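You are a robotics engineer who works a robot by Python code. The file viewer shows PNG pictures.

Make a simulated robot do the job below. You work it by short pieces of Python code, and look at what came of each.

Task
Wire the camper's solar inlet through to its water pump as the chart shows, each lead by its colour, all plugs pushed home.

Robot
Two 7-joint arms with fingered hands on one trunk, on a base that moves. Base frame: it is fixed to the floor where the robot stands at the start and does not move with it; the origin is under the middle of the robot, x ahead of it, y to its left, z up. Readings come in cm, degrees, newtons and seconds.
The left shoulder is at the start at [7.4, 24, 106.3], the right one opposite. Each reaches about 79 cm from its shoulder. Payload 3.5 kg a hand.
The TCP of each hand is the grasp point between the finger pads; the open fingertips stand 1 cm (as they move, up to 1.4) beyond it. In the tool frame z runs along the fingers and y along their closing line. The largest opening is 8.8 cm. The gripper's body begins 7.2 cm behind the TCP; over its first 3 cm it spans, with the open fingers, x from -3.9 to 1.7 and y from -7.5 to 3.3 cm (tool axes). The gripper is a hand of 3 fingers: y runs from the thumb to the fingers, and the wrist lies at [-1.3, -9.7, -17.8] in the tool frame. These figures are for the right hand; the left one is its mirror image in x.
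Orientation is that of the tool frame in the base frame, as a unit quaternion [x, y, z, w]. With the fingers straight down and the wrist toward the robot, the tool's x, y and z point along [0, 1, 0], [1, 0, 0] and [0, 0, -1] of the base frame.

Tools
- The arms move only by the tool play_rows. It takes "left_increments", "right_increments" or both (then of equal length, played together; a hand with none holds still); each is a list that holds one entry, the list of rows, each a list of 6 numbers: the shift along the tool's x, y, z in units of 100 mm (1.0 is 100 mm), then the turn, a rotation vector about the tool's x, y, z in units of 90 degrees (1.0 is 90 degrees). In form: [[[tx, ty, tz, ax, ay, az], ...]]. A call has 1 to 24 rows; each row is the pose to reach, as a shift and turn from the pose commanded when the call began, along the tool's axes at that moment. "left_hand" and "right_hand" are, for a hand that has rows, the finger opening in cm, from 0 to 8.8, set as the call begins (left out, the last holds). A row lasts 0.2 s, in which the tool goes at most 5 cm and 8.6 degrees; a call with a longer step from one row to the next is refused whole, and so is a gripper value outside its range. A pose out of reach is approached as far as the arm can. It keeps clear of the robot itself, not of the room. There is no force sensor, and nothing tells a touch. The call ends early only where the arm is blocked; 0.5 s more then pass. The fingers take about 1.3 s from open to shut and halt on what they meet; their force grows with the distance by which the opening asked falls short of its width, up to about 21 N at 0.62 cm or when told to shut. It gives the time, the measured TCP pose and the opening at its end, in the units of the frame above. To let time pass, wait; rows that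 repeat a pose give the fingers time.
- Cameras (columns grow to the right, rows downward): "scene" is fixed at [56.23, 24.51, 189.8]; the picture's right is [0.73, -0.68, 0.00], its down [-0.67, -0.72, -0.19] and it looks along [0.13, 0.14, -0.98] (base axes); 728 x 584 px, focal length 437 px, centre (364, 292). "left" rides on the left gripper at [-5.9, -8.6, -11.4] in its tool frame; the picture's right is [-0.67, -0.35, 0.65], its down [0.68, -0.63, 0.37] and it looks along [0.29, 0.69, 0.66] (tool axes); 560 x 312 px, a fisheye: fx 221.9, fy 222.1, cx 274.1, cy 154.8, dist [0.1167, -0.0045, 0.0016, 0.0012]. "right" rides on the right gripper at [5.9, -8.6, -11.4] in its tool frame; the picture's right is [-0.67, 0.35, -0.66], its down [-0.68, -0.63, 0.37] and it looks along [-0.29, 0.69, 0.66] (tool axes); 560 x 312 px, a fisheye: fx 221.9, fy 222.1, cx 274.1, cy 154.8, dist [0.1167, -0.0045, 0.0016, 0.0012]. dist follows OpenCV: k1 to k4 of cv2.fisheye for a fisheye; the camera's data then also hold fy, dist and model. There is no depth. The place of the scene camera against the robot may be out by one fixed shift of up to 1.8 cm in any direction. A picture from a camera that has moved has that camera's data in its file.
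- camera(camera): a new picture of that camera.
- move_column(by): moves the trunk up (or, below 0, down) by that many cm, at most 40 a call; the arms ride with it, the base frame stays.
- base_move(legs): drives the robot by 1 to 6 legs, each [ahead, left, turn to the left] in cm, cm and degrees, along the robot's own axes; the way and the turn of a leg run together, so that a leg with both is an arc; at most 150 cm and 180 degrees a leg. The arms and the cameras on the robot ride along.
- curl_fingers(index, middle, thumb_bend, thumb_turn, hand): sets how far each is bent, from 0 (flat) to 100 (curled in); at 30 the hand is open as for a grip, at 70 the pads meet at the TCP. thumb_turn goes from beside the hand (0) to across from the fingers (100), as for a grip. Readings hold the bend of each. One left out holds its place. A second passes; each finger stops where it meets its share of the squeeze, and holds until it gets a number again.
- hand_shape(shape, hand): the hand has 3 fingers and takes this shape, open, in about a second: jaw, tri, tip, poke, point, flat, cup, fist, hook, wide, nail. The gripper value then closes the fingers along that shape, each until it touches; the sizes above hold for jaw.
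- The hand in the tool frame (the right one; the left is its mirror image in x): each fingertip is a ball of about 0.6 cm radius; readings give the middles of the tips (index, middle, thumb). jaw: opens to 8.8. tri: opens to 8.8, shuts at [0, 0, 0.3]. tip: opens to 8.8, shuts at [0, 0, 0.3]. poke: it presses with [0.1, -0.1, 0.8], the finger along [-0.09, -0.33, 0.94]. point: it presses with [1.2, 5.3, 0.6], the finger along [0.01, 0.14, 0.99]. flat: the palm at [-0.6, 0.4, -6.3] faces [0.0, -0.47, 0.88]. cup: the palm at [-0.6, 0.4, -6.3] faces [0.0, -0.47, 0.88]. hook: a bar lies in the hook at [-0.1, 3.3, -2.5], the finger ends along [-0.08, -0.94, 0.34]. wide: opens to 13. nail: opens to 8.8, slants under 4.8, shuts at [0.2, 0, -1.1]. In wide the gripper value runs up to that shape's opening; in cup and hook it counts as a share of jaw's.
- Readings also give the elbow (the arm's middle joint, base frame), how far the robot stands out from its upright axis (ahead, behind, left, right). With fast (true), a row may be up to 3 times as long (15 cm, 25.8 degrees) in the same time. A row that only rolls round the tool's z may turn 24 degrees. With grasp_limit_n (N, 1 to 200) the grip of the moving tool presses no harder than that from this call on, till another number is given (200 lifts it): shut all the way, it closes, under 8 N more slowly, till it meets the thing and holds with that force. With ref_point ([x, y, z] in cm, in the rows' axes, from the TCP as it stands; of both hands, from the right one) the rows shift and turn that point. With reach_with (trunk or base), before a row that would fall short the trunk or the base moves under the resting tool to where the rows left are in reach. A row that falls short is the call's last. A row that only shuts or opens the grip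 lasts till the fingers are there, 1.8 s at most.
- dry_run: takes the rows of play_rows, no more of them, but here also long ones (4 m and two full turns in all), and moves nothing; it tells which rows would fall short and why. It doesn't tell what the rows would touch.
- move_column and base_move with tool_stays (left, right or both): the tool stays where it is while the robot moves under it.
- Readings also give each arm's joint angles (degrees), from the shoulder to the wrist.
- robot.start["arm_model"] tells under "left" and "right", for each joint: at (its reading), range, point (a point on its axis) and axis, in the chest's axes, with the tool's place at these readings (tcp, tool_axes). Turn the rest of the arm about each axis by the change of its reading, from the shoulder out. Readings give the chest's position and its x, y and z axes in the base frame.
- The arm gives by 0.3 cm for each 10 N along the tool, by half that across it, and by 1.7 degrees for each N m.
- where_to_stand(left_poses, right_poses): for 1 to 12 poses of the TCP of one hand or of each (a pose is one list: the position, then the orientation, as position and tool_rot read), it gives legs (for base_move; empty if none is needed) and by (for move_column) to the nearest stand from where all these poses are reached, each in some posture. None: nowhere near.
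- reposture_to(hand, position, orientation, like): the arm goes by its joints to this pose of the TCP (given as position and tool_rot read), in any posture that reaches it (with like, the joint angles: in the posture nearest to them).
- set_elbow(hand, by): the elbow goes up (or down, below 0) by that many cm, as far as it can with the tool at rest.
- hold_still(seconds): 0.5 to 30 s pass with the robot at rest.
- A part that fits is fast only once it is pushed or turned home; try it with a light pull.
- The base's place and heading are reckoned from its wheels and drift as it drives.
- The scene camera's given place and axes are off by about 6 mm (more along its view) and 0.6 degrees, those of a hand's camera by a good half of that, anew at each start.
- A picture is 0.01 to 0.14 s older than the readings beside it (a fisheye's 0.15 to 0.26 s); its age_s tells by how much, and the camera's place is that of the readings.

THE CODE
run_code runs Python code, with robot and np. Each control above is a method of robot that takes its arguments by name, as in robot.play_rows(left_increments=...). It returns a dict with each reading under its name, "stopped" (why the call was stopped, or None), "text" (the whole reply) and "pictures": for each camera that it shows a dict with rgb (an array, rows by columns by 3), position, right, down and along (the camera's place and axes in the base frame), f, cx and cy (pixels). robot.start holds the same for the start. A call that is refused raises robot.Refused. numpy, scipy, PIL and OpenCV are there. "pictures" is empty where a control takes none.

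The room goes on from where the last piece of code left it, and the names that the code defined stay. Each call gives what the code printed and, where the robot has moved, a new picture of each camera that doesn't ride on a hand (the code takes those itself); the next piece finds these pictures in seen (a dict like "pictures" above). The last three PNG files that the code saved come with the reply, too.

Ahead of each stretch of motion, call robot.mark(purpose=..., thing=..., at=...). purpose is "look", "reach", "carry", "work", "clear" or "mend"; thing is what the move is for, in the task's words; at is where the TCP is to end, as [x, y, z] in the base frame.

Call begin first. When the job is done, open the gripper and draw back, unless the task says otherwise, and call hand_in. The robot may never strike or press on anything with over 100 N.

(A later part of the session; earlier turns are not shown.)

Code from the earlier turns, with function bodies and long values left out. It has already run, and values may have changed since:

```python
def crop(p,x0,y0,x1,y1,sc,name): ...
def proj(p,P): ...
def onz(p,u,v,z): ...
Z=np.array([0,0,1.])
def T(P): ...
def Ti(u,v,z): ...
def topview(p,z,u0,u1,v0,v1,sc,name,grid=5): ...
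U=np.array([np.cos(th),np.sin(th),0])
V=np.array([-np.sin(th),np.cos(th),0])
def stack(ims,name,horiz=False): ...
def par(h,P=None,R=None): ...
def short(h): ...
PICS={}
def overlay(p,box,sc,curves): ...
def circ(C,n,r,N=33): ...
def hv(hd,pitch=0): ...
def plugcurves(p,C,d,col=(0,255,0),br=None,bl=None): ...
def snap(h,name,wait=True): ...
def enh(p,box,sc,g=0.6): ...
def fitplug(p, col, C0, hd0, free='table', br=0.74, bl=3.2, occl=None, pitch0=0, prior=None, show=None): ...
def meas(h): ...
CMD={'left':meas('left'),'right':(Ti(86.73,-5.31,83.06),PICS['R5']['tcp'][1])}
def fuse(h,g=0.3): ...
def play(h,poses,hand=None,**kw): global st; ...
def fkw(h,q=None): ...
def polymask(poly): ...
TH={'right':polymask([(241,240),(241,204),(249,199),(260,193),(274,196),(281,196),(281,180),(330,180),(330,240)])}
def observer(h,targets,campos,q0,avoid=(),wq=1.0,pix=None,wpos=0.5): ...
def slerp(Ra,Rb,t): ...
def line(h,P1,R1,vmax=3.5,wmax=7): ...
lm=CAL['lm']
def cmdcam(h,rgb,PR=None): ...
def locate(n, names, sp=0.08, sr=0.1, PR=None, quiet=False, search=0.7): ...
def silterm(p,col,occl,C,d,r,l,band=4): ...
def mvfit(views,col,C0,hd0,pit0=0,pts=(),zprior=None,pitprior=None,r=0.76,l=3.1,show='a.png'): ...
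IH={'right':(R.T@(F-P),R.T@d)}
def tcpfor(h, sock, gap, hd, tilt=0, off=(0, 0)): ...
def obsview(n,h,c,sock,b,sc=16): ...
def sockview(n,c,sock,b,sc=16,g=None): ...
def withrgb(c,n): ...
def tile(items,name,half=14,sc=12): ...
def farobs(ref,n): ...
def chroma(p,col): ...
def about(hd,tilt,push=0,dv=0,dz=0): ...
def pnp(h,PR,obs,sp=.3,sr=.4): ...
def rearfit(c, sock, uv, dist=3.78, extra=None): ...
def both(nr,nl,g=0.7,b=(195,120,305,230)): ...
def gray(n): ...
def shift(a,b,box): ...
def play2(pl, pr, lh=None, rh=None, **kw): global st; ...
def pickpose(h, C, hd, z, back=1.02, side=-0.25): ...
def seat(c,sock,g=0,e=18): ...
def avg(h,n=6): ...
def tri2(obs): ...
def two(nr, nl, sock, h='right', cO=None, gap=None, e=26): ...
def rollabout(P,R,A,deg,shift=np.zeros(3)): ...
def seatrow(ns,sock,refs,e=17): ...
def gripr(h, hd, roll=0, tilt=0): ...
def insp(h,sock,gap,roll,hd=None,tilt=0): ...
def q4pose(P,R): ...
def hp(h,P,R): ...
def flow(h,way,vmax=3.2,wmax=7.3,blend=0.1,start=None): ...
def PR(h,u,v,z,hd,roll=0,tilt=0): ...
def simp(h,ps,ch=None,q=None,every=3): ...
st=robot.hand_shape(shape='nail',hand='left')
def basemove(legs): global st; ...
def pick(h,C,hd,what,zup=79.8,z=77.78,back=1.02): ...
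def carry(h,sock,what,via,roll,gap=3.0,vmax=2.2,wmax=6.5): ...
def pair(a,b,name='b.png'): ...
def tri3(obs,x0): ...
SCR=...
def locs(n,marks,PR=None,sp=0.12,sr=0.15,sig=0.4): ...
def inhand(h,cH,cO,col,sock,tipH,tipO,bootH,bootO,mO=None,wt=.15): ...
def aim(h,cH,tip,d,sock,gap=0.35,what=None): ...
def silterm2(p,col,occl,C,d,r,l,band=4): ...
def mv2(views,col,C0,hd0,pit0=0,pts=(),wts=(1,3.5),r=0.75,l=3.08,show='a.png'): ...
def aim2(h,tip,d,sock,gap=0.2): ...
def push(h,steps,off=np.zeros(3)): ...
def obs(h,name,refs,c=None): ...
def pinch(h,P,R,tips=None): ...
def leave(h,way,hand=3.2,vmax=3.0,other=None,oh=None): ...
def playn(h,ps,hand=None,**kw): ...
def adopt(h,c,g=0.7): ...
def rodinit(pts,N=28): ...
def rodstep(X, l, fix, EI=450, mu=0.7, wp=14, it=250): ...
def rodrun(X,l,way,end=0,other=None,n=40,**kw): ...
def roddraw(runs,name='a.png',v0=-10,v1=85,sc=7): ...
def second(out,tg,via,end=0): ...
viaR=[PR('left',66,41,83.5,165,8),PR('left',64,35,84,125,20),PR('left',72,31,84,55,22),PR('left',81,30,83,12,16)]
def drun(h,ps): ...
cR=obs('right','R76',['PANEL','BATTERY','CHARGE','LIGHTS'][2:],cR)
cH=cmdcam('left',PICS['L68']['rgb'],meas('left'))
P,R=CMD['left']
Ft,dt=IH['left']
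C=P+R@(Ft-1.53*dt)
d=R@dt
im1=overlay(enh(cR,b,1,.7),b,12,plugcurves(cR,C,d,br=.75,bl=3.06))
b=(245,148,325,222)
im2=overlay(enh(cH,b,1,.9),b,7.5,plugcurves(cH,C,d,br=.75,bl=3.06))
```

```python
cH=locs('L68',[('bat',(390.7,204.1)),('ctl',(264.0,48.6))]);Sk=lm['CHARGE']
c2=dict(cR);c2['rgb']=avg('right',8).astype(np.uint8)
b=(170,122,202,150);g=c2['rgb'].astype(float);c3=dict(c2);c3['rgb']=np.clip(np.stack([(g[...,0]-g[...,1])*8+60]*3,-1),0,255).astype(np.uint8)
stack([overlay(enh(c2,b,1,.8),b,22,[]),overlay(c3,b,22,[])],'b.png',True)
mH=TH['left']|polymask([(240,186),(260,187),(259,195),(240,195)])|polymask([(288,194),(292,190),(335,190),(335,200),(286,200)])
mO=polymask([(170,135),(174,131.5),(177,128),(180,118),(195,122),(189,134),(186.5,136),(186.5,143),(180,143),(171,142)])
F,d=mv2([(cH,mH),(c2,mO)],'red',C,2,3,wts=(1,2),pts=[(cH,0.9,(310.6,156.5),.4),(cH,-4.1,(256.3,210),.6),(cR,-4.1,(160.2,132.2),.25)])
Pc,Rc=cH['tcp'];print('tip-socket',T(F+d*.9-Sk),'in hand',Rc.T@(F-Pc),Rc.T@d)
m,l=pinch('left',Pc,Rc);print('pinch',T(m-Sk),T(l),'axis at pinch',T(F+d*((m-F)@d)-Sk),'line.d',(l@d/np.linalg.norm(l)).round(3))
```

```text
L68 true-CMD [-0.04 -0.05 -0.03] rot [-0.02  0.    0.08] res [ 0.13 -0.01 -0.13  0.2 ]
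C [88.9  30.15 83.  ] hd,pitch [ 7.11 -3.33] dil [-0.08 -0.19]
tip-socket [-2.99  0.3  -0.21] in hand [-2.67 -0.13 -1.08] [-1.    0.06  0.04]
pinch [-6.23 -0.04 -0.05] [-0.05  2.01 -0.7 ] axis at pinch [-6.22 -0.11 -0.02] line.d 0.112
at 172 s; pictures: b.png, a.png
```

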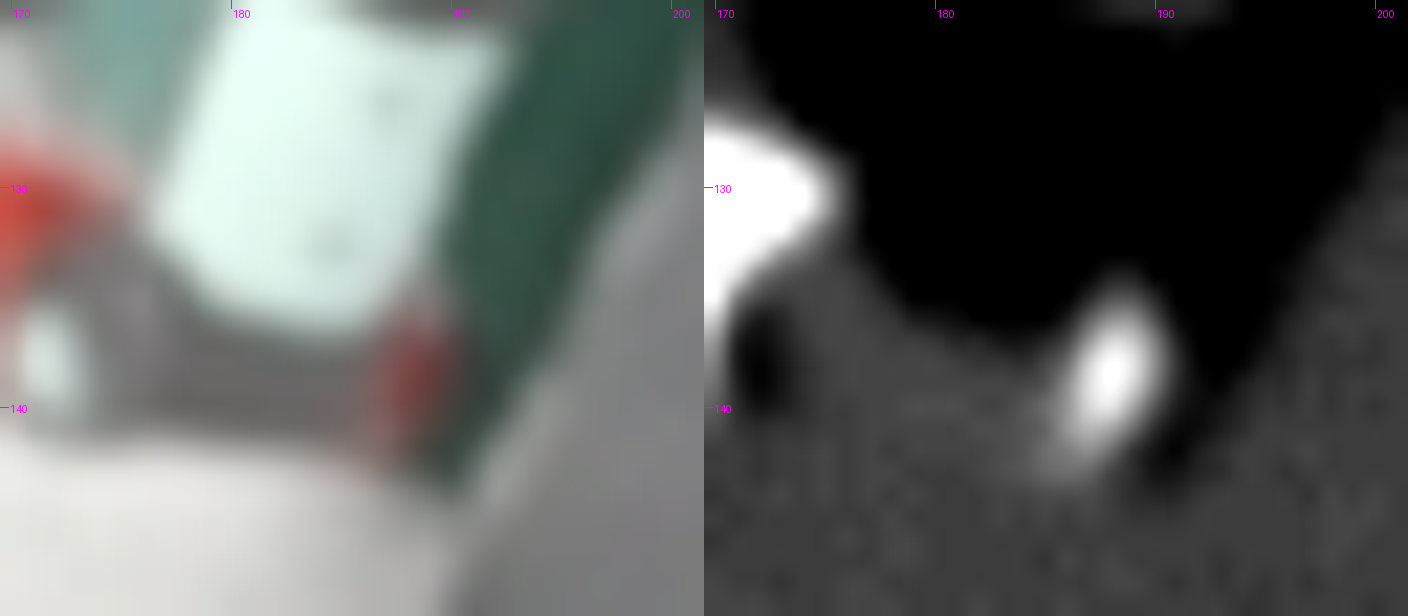

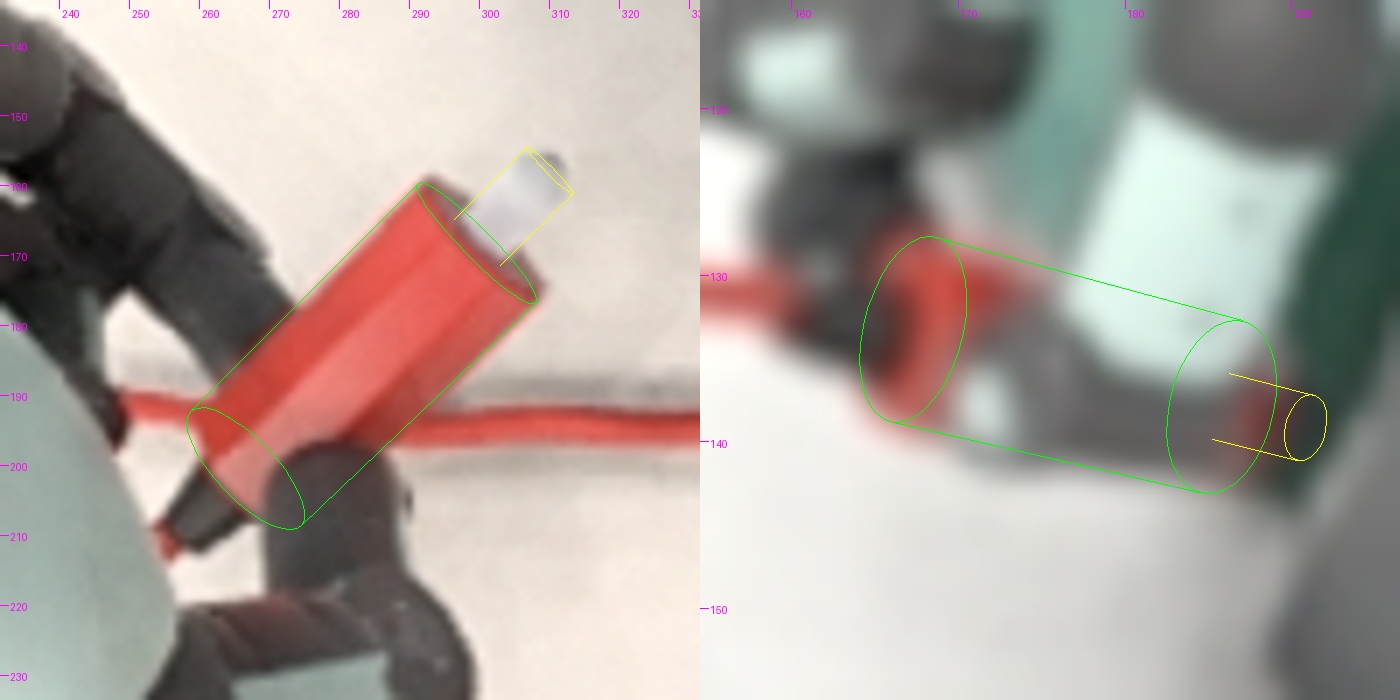

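```python
aim('left',cH,Sk+Ti(-2.93,.28,-.24),hv(5.8,-3.2),'CHARGE',gap=0.3)
snap('left','L69');cR=obs('right','R77',['LIGHTS'],cR)
m,l=pinch('left',*meas('left'));print('pinch',T(m-Sk),T(l))
two('L69','R77','CHARGE',h='left',cO=cR,e=24);pair('L69','R77')
```

```text
left 8 every row is in reach
left t 173.8 stopped None [90.47 30.12 81.91 -1.61  3.26] open 0.76 q [123.6, 56.4, -94.6, 83.2, -128.3, 117.8, -80.7] elbow [ 66.87  45.09 104.83]
   meas-cmd [ 0.08  0.04 -0.14] rot [ 0.23  0.1  -0.35]
[[-0.36, 0.86, -1.1], [0.71, -0.23, -4.93], [-0.26, -1.26, -1.26]] fk-cmd [-0.2  -0.17  0.2  -0.14  0.07]
R77 shift [-0.  0. -0.] rot [0. 0. 0.] res [-0. -0.]
pinch [-3.51  0.1  -0.1 ] [ 0.21  2.   -0.69]
at 174 s; pictures: scene, a.png, b.png
```

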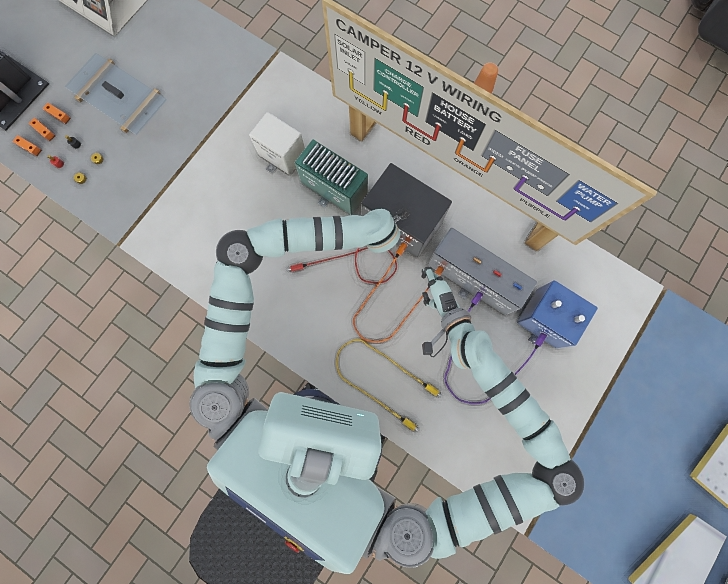

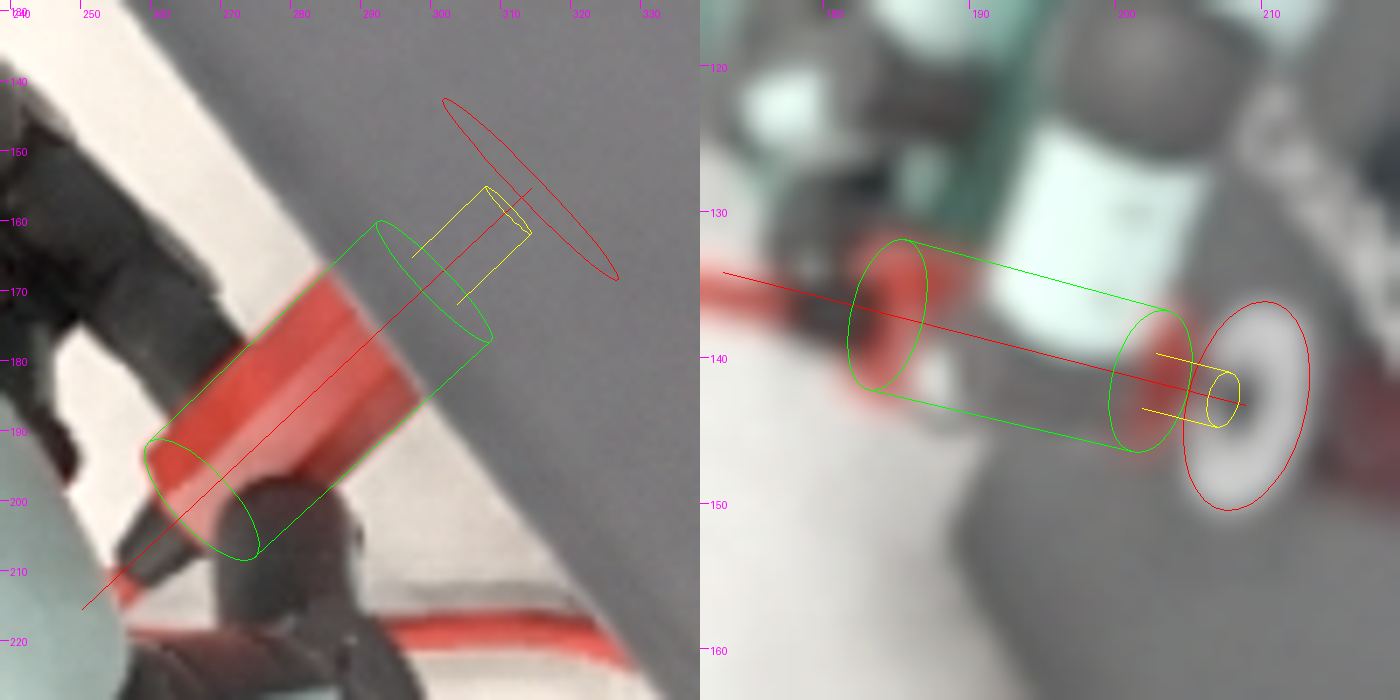

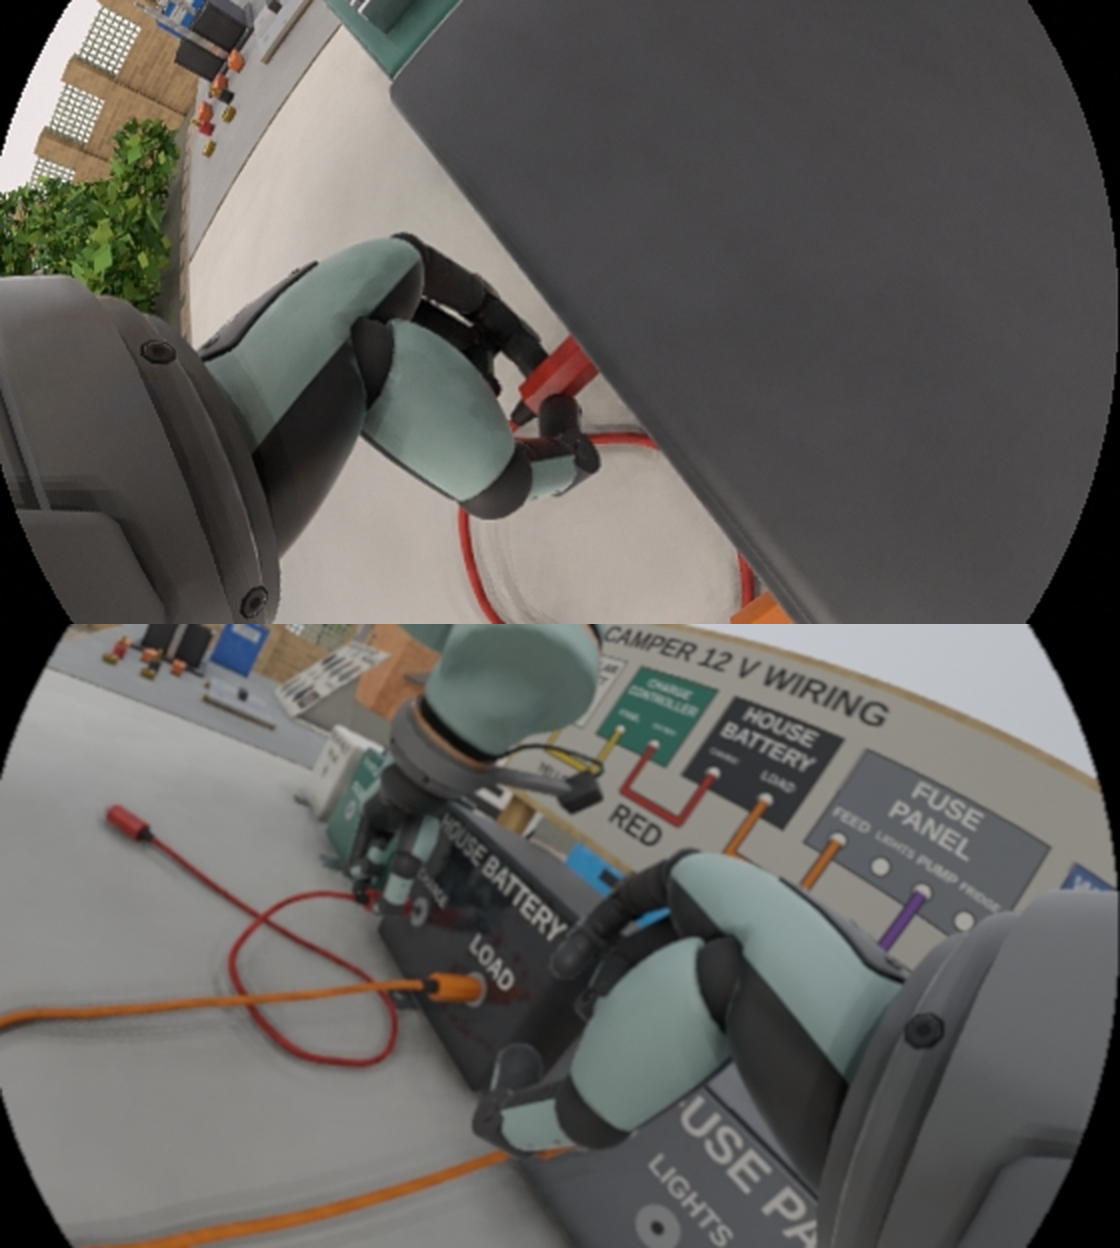

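```python
P,R=CMD['left']
robot.mark(purpose='work',thing='red plug into CHARGE of the house battery',at=list(map(float,P+1.8*U)))
play('left',[(P+k*U+a*V+0.03*Z,R) for k,a in((.12,0),(.35,-.03),(.6,-.08),(.85,-.12),(1.1,-.14),(1.3,-.14))])
short('left');print(st['left_fingertips'],'fk-cmd',par('left',*fkw('left'))-par('left'));fuse('left',0)
snap('left','L70');cR=obs('right','R78',['LIGHTS'],cR)
m,l=pinch('left',*meas('left'));print('pinch',T(m-Sk),T(l))
two('L70','R78','CHARGE',h='left',cO=cR,e=24,gap=0)
```

```text
left t 175.2 stopped None [91.77 29.98 81.94 -1.61  3.26] open 0.77 q [123.6, 54.5, -94.9, 79.3, -128.0, 117.5, -82.4] elbow [ 67.37  44.22 104.74]
[[-0.36, 0.86, -1.1], [0.71, -0.23, -4.93], [-0.19, -1.21, -1.15]] fk-cmd [-0.51 -0.21  0.47  0.05  0.14]
   meas-cmd [-0.21  0.09 -0.06] rot [ 0.06  0.07 -0.14]
R78 shift [0.01 0.05 0.01] rot [ 0.01 -0.    0.01] res [-0.   -0.01]
pinch [-2.52  0.02 -0.06] [ 0.26  1.98 -0.57]
at 175 s; pictures: scene, a.png
```

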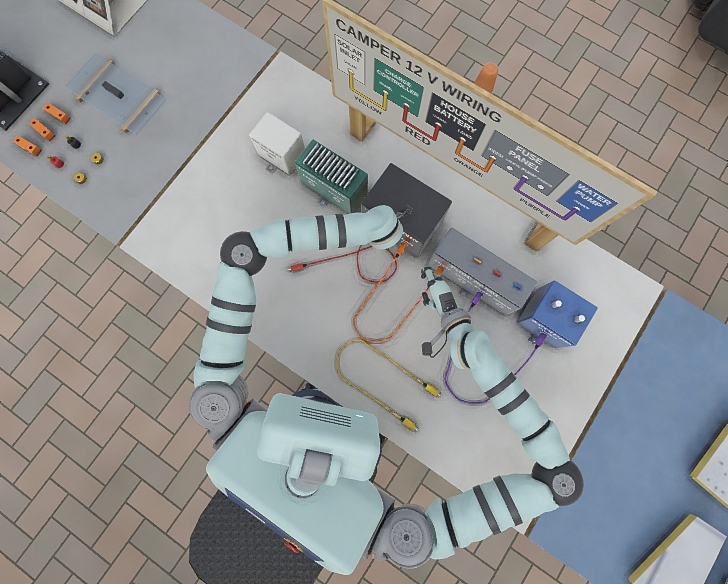

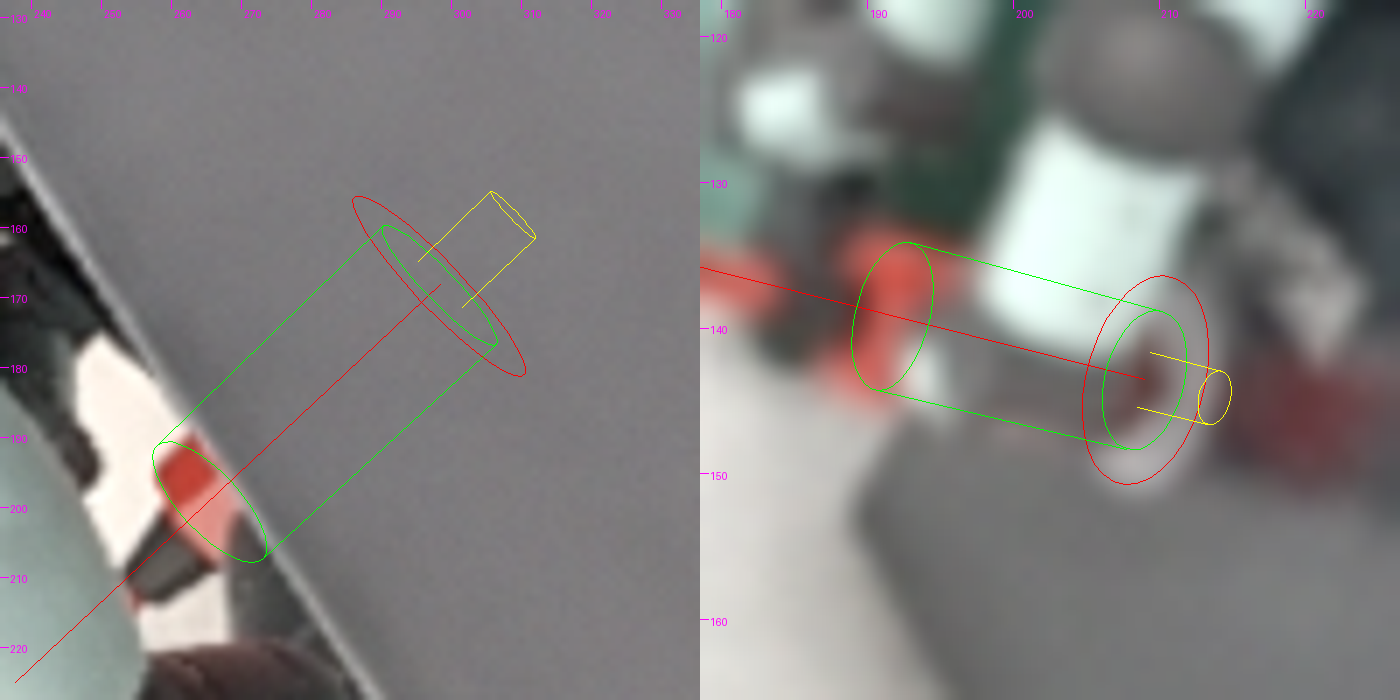

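```python
push('left',(0.2,0.4,0.6),-0.03*V)
cR=obs('right','R79',['LIGHTS'],cR)
m,l=pinch('left',*meas('left'));print('pinch',T(m-Sk),T(l))
def seatc(cs,sock,e=17):
    ims=[]
    for c in cs:
        S_=lm[sock];q=proj(c,S_-1.8*U).astype(int);b=(q[0]-e,q[1]-e,q[0]+e,q[1]+e)
        ims.append(overlay(enh(c,b,1,.85),b,1400/len(cs)/2/e,[(np.array([S_-5*U,S_]),(255,0,0)),(circ(S_,U,1.11),(255,0,0))]+plugcurves(c,S_-1.53*U,U,br=.75,bl=3.06)[:4]))
    stack(ims,'a.png',True)
c78=locate('R78',['LIGHTS'],PR=cR['tcp'],sp=.12,sr=.15,quiet=True)
seatc([c78,cR],'CHARGE',18)
```

```text
left t 176.1 stopped None [92.37 29.95 81.94 -1.61  3.26] open 0.77 q [123.5, 53.7, -95.1, 77.3, -127.9, 117.2, -83.4] elbow [ 67.46  44.33 104.83]
[[-0.31, 0.95, -1.07], [0.71, -0.23, -4.93], [-0.12, -1.23, -1.19]] fk-cmd [-0.56 -0.07  0.46  0.11  0.17]
   meas-cmd [-0.39  0.12 -0.02] rot [ 0.06  0.   -0.08]
R79 shift [0. 0. 0.] rot [ 0. -0.  0.] res [-0. -0.]
pinch [-2.16  0.06 -0.02] [ 0.29  2.07 -0.67]
at 176 s; pictures: scene, a.png
```

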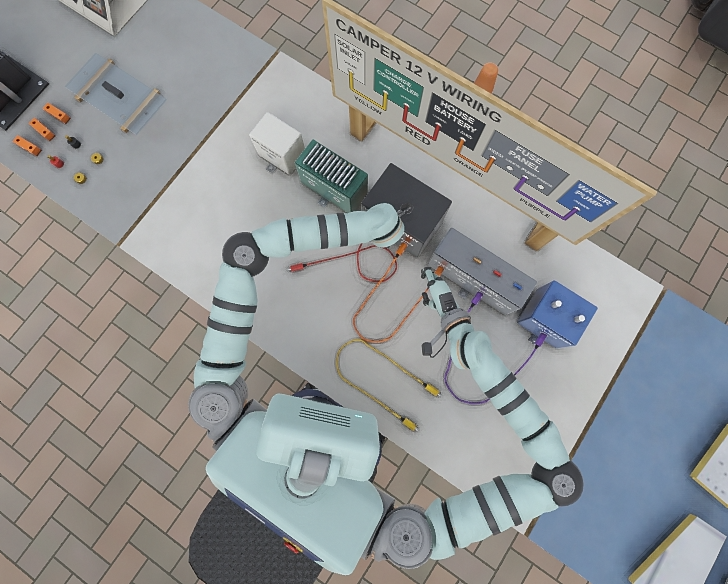

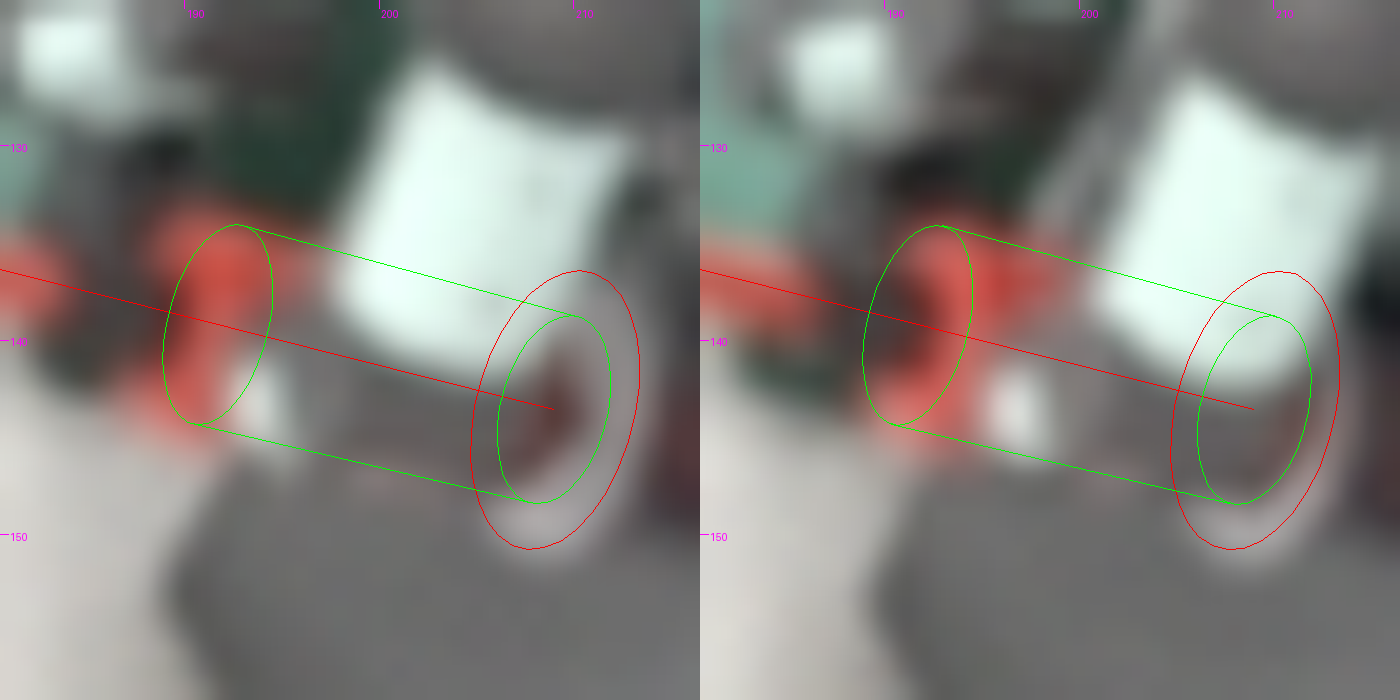

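```python
c79=cR
push('left',(0.15,));c80=obs('right','R80',['LIGHTS'],cR)
P,R=CMD['left'];robot.mark(purpose='work',thing='light pull on the red plug in CHARGE',at=list(map(float,P-0.95*U)))
push('left',(-0.4,-0.78,-0.95));cR=obs('right','R81',['LIGHTS'],cR)
seatc([c79,c80,cR],'CHARGE',18)
topview(seen['scene'],78.6,50,100,-5,75,14,'b.png')
print(fitplug(cR,'red',onz(cR,63,99,78.9),140,br=.76,bl=3.1,show='c.png'))
```

```text
left t 176.6 stopped None [92.52 29.95 81.94 -1.61  3.26] open 0.8 q [123.5, 53.4, -95.1, 76.8, -127.9, 117.1, -83.5] elbow [ 67.56  43.69 104.9 ]
[[-0.34, 0.89, -1.01], [0.71, -0.23, -4.93], [0.01, -1.19, -1.17]] fk-cmd [-0.58  0.01  0.37  0.12  0.3 ]
   meas-cmd [-0.33  0.04  0.04] rot [ 0.02 -0.06 -0.02]
R80 shift [0.   0.02 0.  ] rot [0. 0. 0.] res [-0. -0.]
left t 177.5 stopped None [91.57 29.95 81.94 -1.61  3.26] open 0.78 q [123.8, 54.5, -95.0, 79.2, -128.0, 117.4, -82.4] elbow [ 67.52  44.37 105.17]
[[-0.4, 0.96, -1.01], [0.71, -0.23, -4.93], [-0.2, -1.16, -1.2]] fk-cmd [ 0.06 -0.18  0.24  0.01  0.21]
   meas-cmd [ 0.29  0.03 -0.07] rot [ 0.14  0.03 -0.16]
R81 shift [-0.01 -0.04 -0.01] rot [-0.01  0.   -0.01] res [0.   0.01]
(array([74.33, 41.15, 78.9 ]), np.float64(138.07984648647775), np.float64(0.765771862063673), np.float64(2.8095278861462503))
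at 177 s; pictures: scene, a.png, b.png, c.png
```

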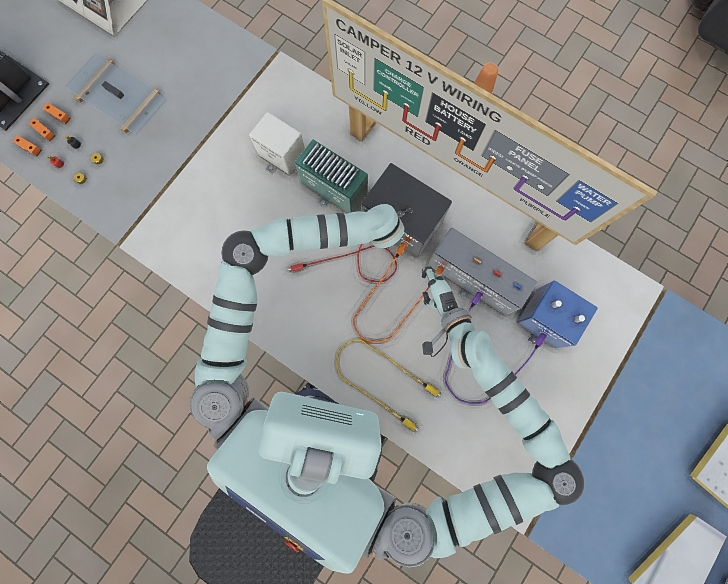

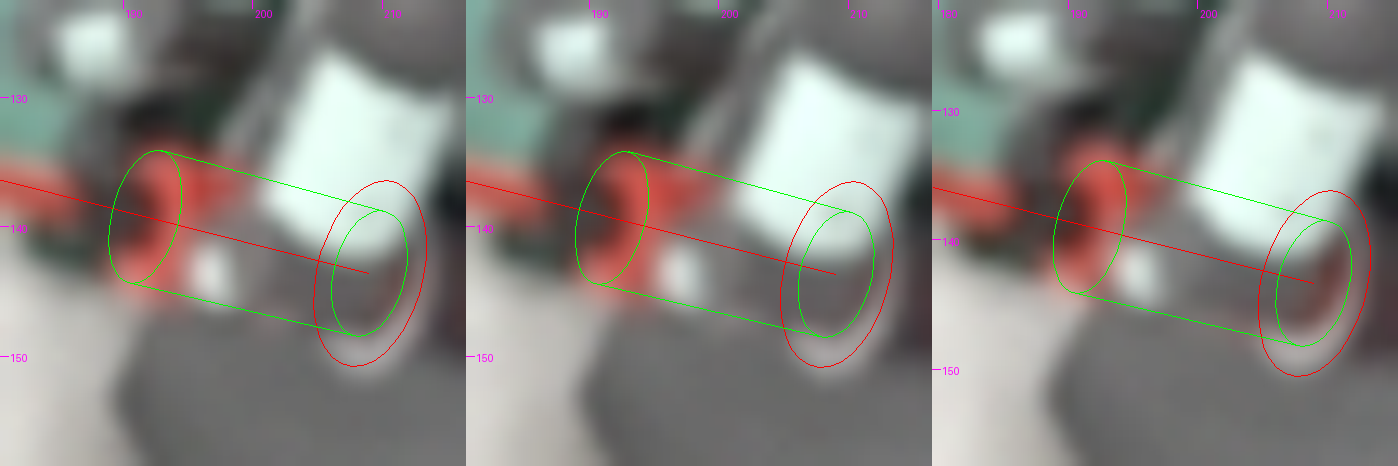

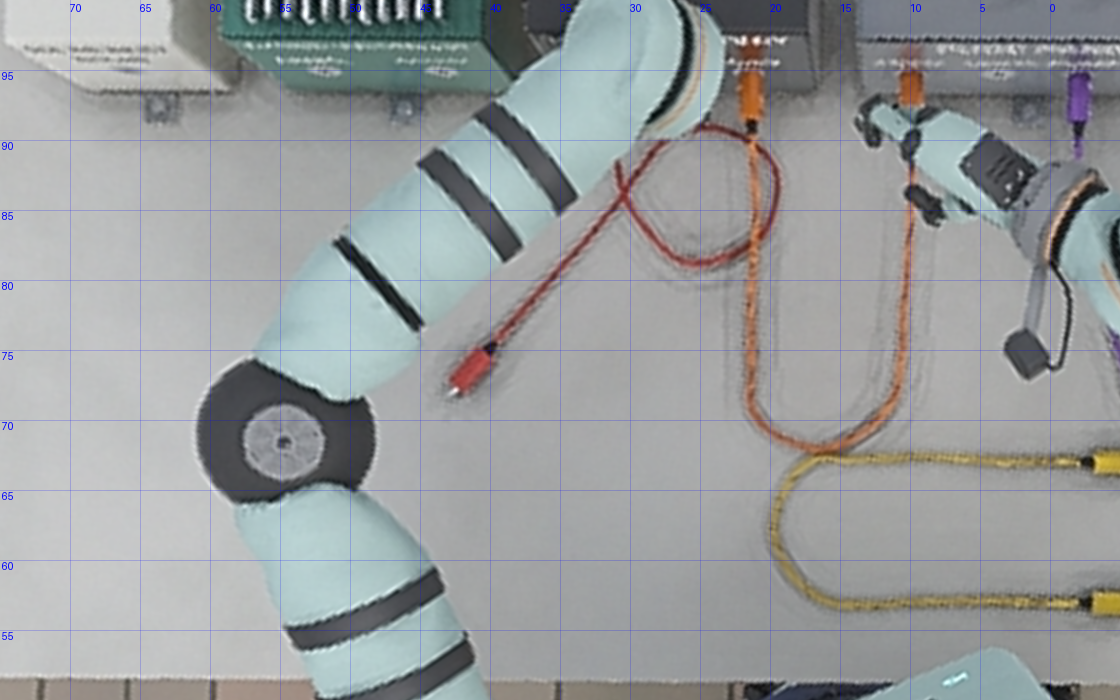

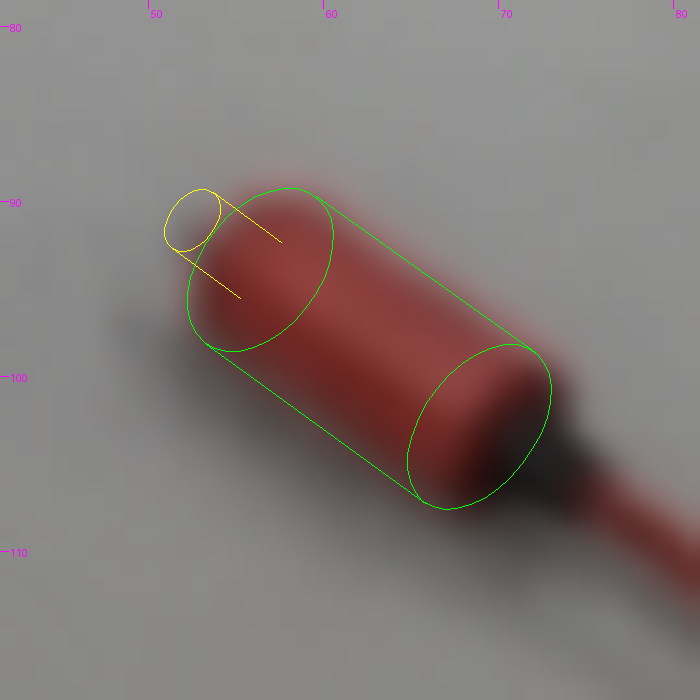

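```python
wr=pickpose('left',(74.25,41.3),139,82.0,back=1.15)
pl=leave('left',[PR('left',81,35,87.5,60,22),PR('left',wr[0]+0.5,wr[1]-.5,85,122,10),PR('left',wr[0],wr[1],wr[2],139)],vmax=3.2)
drun('left',pl+[PR('left',wr[0],wr[1],77.8,139)]);qq=simp('left',pl,every=4)
```

```text
left 27 every row is in reach
   0 [91.6 29.9 81.9] [ 127.   54. -101.   79. -122.  113.  -80.] e 0.0 minz 80.1 maxu(z<93) 93.3 elbow [ 68.  44. 106.]
   4 [88.5 30.3 86. ] [ 135.   59. -104.   86. -118.  116.  -76.] e 0.0 minz 84.2 maxu(z<93) 90.1 elbow [ 66.  45. 109.]
   8 [84.9 32.6 86.7] [ 135.   65. -103.   92. -113.  122.  -53.] e 0.0 minz 84.8 maxu(z<93) 86.6 elbow [ 64.  48. 110.]
   12 [81.3 34.8 87.5] [ 133.   74.  -99.   98. -106.  124.  -27.] e 0.0 minz 85.3 maxu(z<93) 84.1 elbow [ 61.  52. 109.]
   16 [78.7 37.  86.5] [129.  78. -97.  98. -99. 124.  -4.] e 0.0 minz 84.6 maxu(z<93) 82.8 elbow [ 60.  54. 108.]
   20 [76.3 39.1 85.4] [123.  84. -93.  99. -91. 120.  21.] e 0.0 minz 83.7 maxu(z<93) 80.5 elbow [ 58.  56. 106.]
   24 [75.  40.3 82.4] [112.  89. -89.  96. -78. 111.  39.] e 0.0 minz 81.3 maxu(z<93) 82.8 elbow [ 56.  58. 103.]
   25 [75.  40.4 82. ] [110.  89. -88.  96. -77. 110.  40.] e 0.0 minz 81.0 maxu(z<93) 82.8 elbow [ 56.  58. 103.]
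at 177 s; pictures: scene
```

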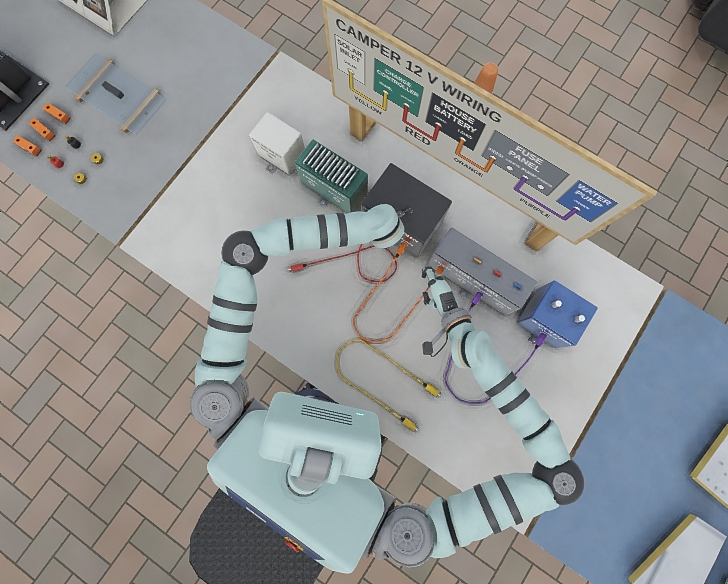

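```python
robot.mark(purpose='reach',thing='second plug of the red lead',at=list(map(float,Ti(*wr[:3]))))
playn('left',pl,2.9);fuse('left',0.6)
snap('left','L71');cR=obs('right','R82',['PANEL','BATTERY','LIGHTS'],cR);pair('L71','R82')
cL=cmdcam('left',PICS['L71']['rgb'])
stack([seat(cR,'CHARGE'),seat(cR,'LOAD')],'a.png',True)
r=fitplug(cL,'red',Ti(74.25,41.3,79),139,br=.76,bl=3.1,show='c.png');print(r)
```

```text
left t 184.5 stopped None [ 74.95  40.36  82.   139.     0.  ] open 3.04 q [89.2, 86.8, -58.8, 96.0, -87.8, 119.8, 42.4] elbow [55.81 59.32 99.  ]
   meas-cmd [-0.11  0.09 -0.11] rot [0.11 0.   0.02]
R82 shift [ 0.01  0.03 -0.01] rot [-0.06 -0.01  0.04] res [-0.02  0.01  0.    0.    0.   -0.01]
(array([74.75, 41.31, 79.  ]), np.float64(140.02634476017758), np.float64(0.776509000819611), np.float64(3.0365523290038516))
at 184 s; pictures: scene, b.png, a.png, c.png
```

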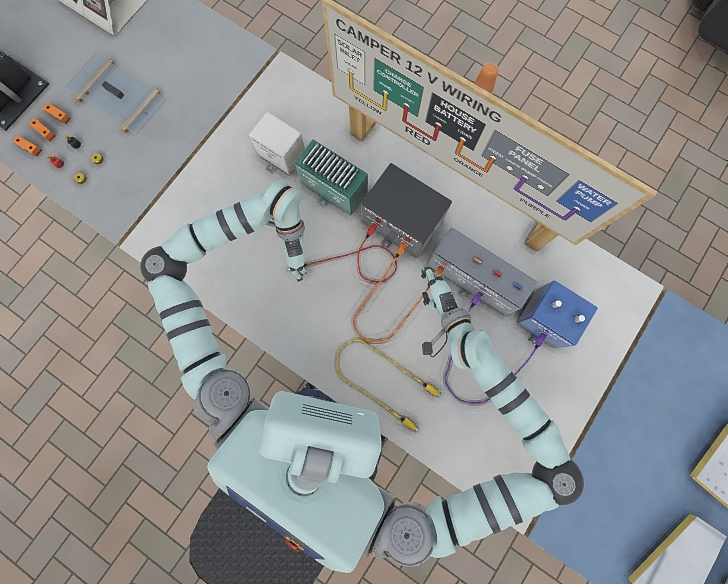

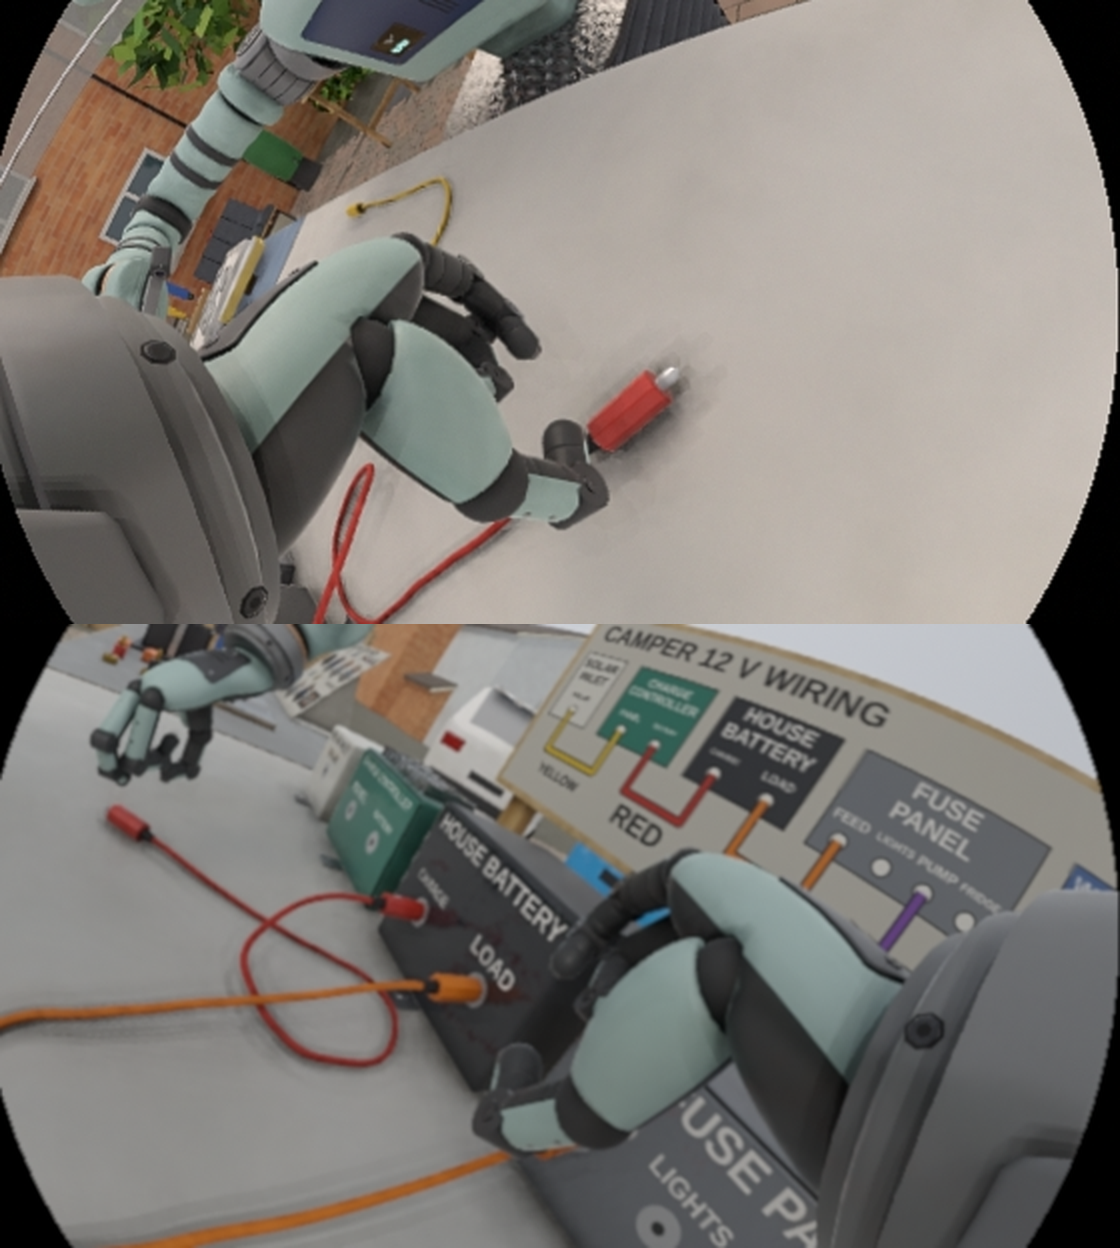

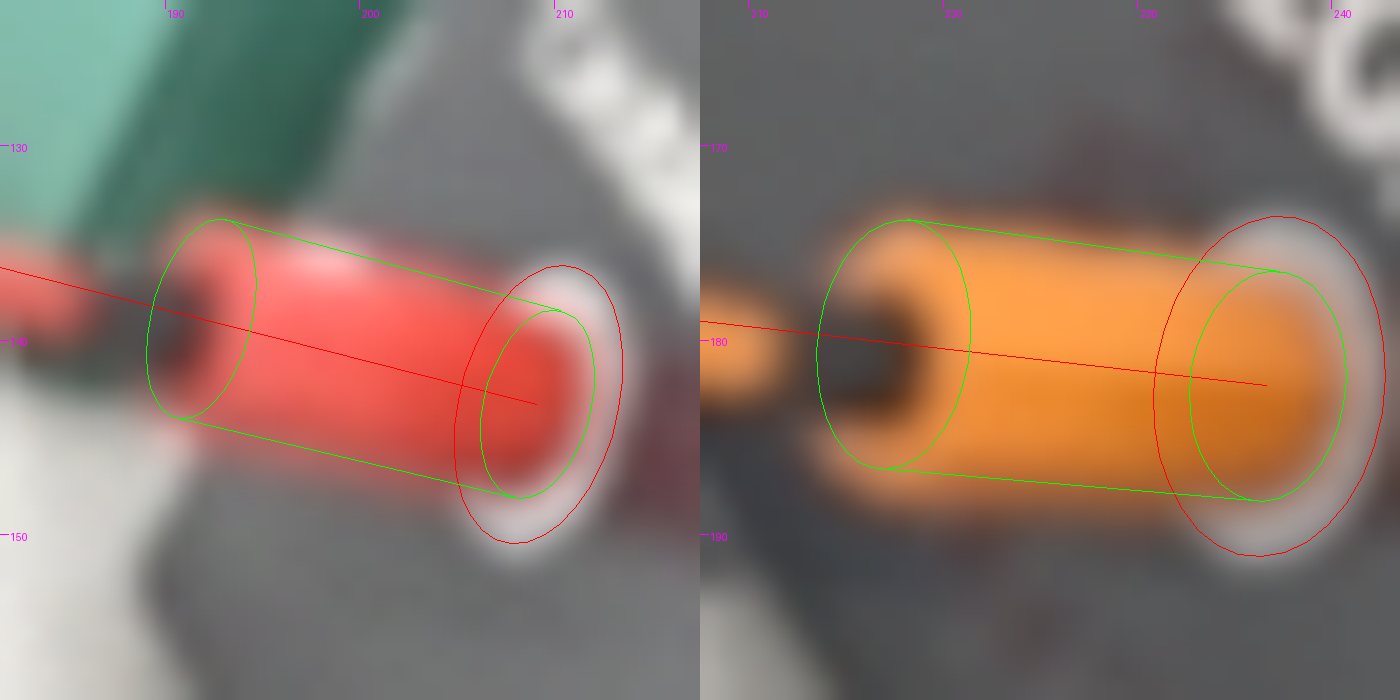

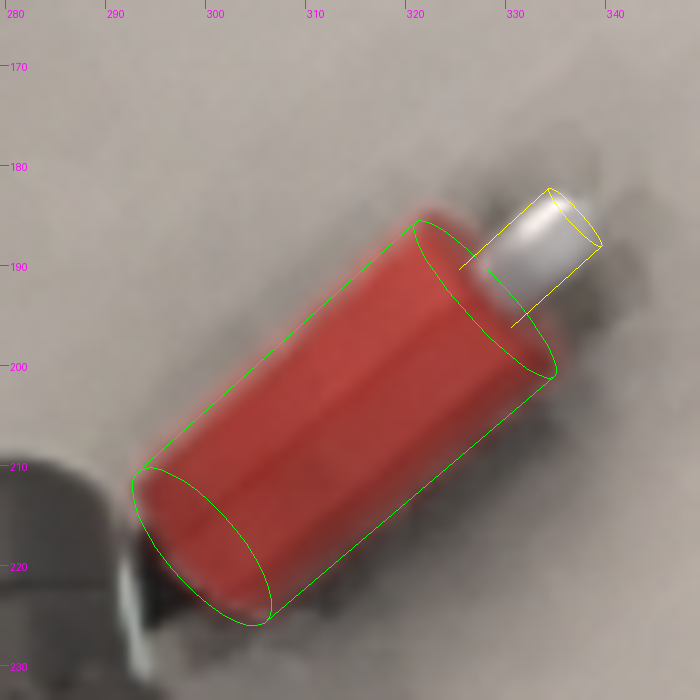

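```python
pick('left',(74.72,41.29),140,'second plug of the red lead',z=77.76,back=1.15)
snap('left','L72')
crop(PICS['L72'],220,110,380,250,5,'a.png')
viaB=[PR('left',75,44.5,82.8,112,10),PR('left',79,47,84,55,20),PR('left',84.5,43.5,83,10,16)]
P,R=CMD['left'];pc=flow('left',viaB+[insp('left','BATTERY',3,15)],start=(P+1.9*Z,R),vmax=2.4,wmax=7)
drun('left',pc+[insp('left','BATTERY',-1.9,15)]);simp('left',pc,every=4)
```

```text
meas-cmd [0.01 0.02 0.15] rot [-0.01 -0.01 -0.29]
left t 187.5 stopped None [ 75.44  40.36  77.76 140.    -0.  ] open 0.96 q [84.6, 84.6, -59.3, 95.2, -87.6, 113.9, 43.5] elbow [56.2  59.28 97.29]
[[-0.29, 0.93, -1.17], [0.66, -0.23, -4.54], [-0.23, -1.45, -1.18]]
left 24 every row is in reach
   0 [75.4 40.7 79.9] [ 90.  86. -64.  94. -88. 117.  39.] e 0.0 minz 78.9 maxu(z<93) 83.2 elbow [57. 59. 99.]
   4 [75.2 44.1 82.5] [114.  89. -89.  97. -97. 125.  11.] e 0.0 minz 81.0 maxu(z<93) 82.2 elbow [ 56.  58. 104.]
   8 [76.8 45.6 83.3] [ 125.   88. -100.   98. -106.  127.  -16.] e 0.0 minz 81.6 maxu(z<93) 81.1 elbow [ 56.  57. 106.]
   12 [78.7 46.7 83.9] [ 128.   89. -102.  100. -114.  126.  -41.] e 0.0 minz 81.9 maxu(z<93) 82.1 elbow [ 56.  57. 107.]
   16 [81.7 45.3 83.5] [ 129.   84. -104.   97. -120.  122.  -63.] e 0.0 minz 81.6 maxu(z<93) 83.8 elbow [ 58.  56. 107.]
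   20 [85.7 43.  82.6] [ 129.   77. -105.   94. -123.  113.  -82.] e 0.0 minz 80.7 maxu(z<93) 87.4 elbow [ 60.  53. 107.]
   22 [87.8 42.1 81.9] [ 127.   75. -104.   92. -124.  108.  -85.] e 0.0 minz 80.1 maxu(z<93) 89.5 elbow [ 61.  53. 107.]
at 187 s; pictures: scene, a.png
```

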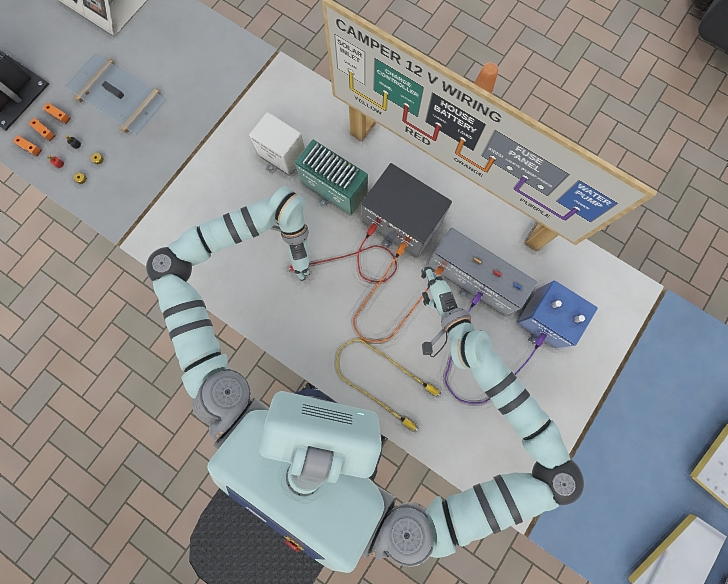

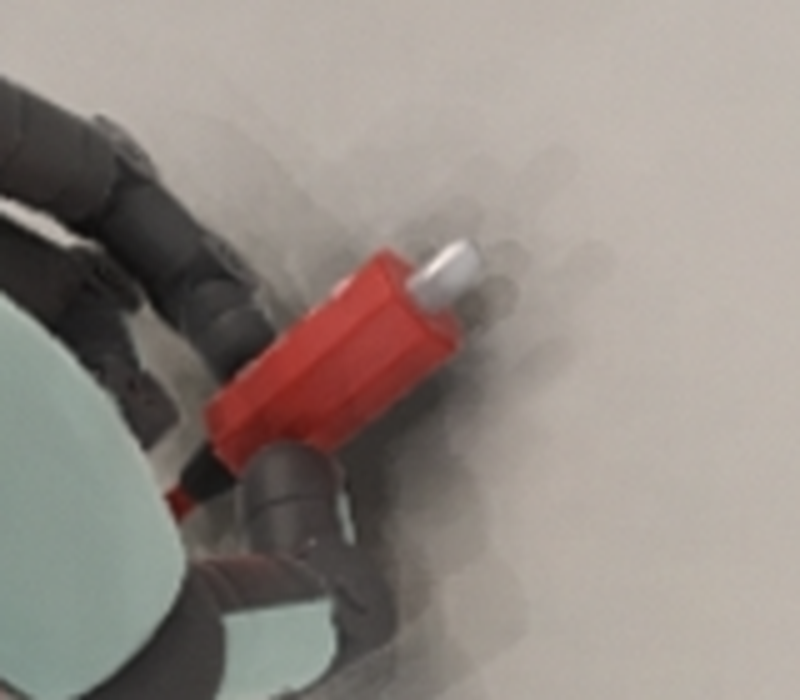

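```python
IH['left']=(np.array([-2.8,-0.28,-1.12]),np.array([-1,-0.02,0.03]))
carry('left','BATTERY','red plug to BATTERY of the charge controller',viaB,15,vmax=2.4,wmax=7)
snap('left','L73');cR=obs('right','R83',['BATTERY','LIGHTS'],cR);pair('L73','R83')
cH=cmdcam('left',PICS['L73']['rgb'],meas('left'));P,R=CMD['left']
Ft,dt=IH['left'];C=P+R@(Ft-1.53*dt);d=R@dt
q=proj(cR,C).astype(int);b=(q[0]-22,q[1]-17,q[0]+32,q[1]+19);im1=overlay(enh(cR,b,1,.7),b,14.5,plugcurves(cR,C,d,br=.75,bl=3.06))
b=(245,146,325,220);im2=overlay(enh(cH,b,1,.9),b,7.5,plugcurves(cH,C,d,br=.75,bl=3.06))
stack([im1,im2],'a.png',True)
sc_={k:proj(cH,SCR[k]) for k in SCR};print(sc_)
tile([('L73',tuple(v)) for k,v in sc_.items() if 10<v[0]<550 and 5<v[1]<305],'c.png')
```

```text
left t 193.4 stopped None [87.64 42.04 81.85  1.55  1.36] open 0.77 q [118.4, 74.0, -90.3, 90.6, -133.9, 121.2, -90.1] elbow [ 61.97  53.18 104.07]
   meas-cmd [ 0.16 -0.19 -0.01] rot [ 0.15  0.05 -0.13]
[[-0.31, 0.77, -0.97], [0.79, -0.17, -4.93], [-0.27, -1.27, -1.2]]
R83 shift [ 0.   -0.02 -0.  ] rot [ 0.02  0.   -0.02] res [ 0.01 -0.   -0.    0.  ]
{'solar': array([239.42,  35.94]), 'ctl': array([319.82, 118.86]), 'bat': array([493.36, 340.16]), 'fuse': array([609.32, 536.28]), 'pump': array([656.92, 628.37])}
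at 193 s; pictures: scene, b.png, a.png, c.png
```

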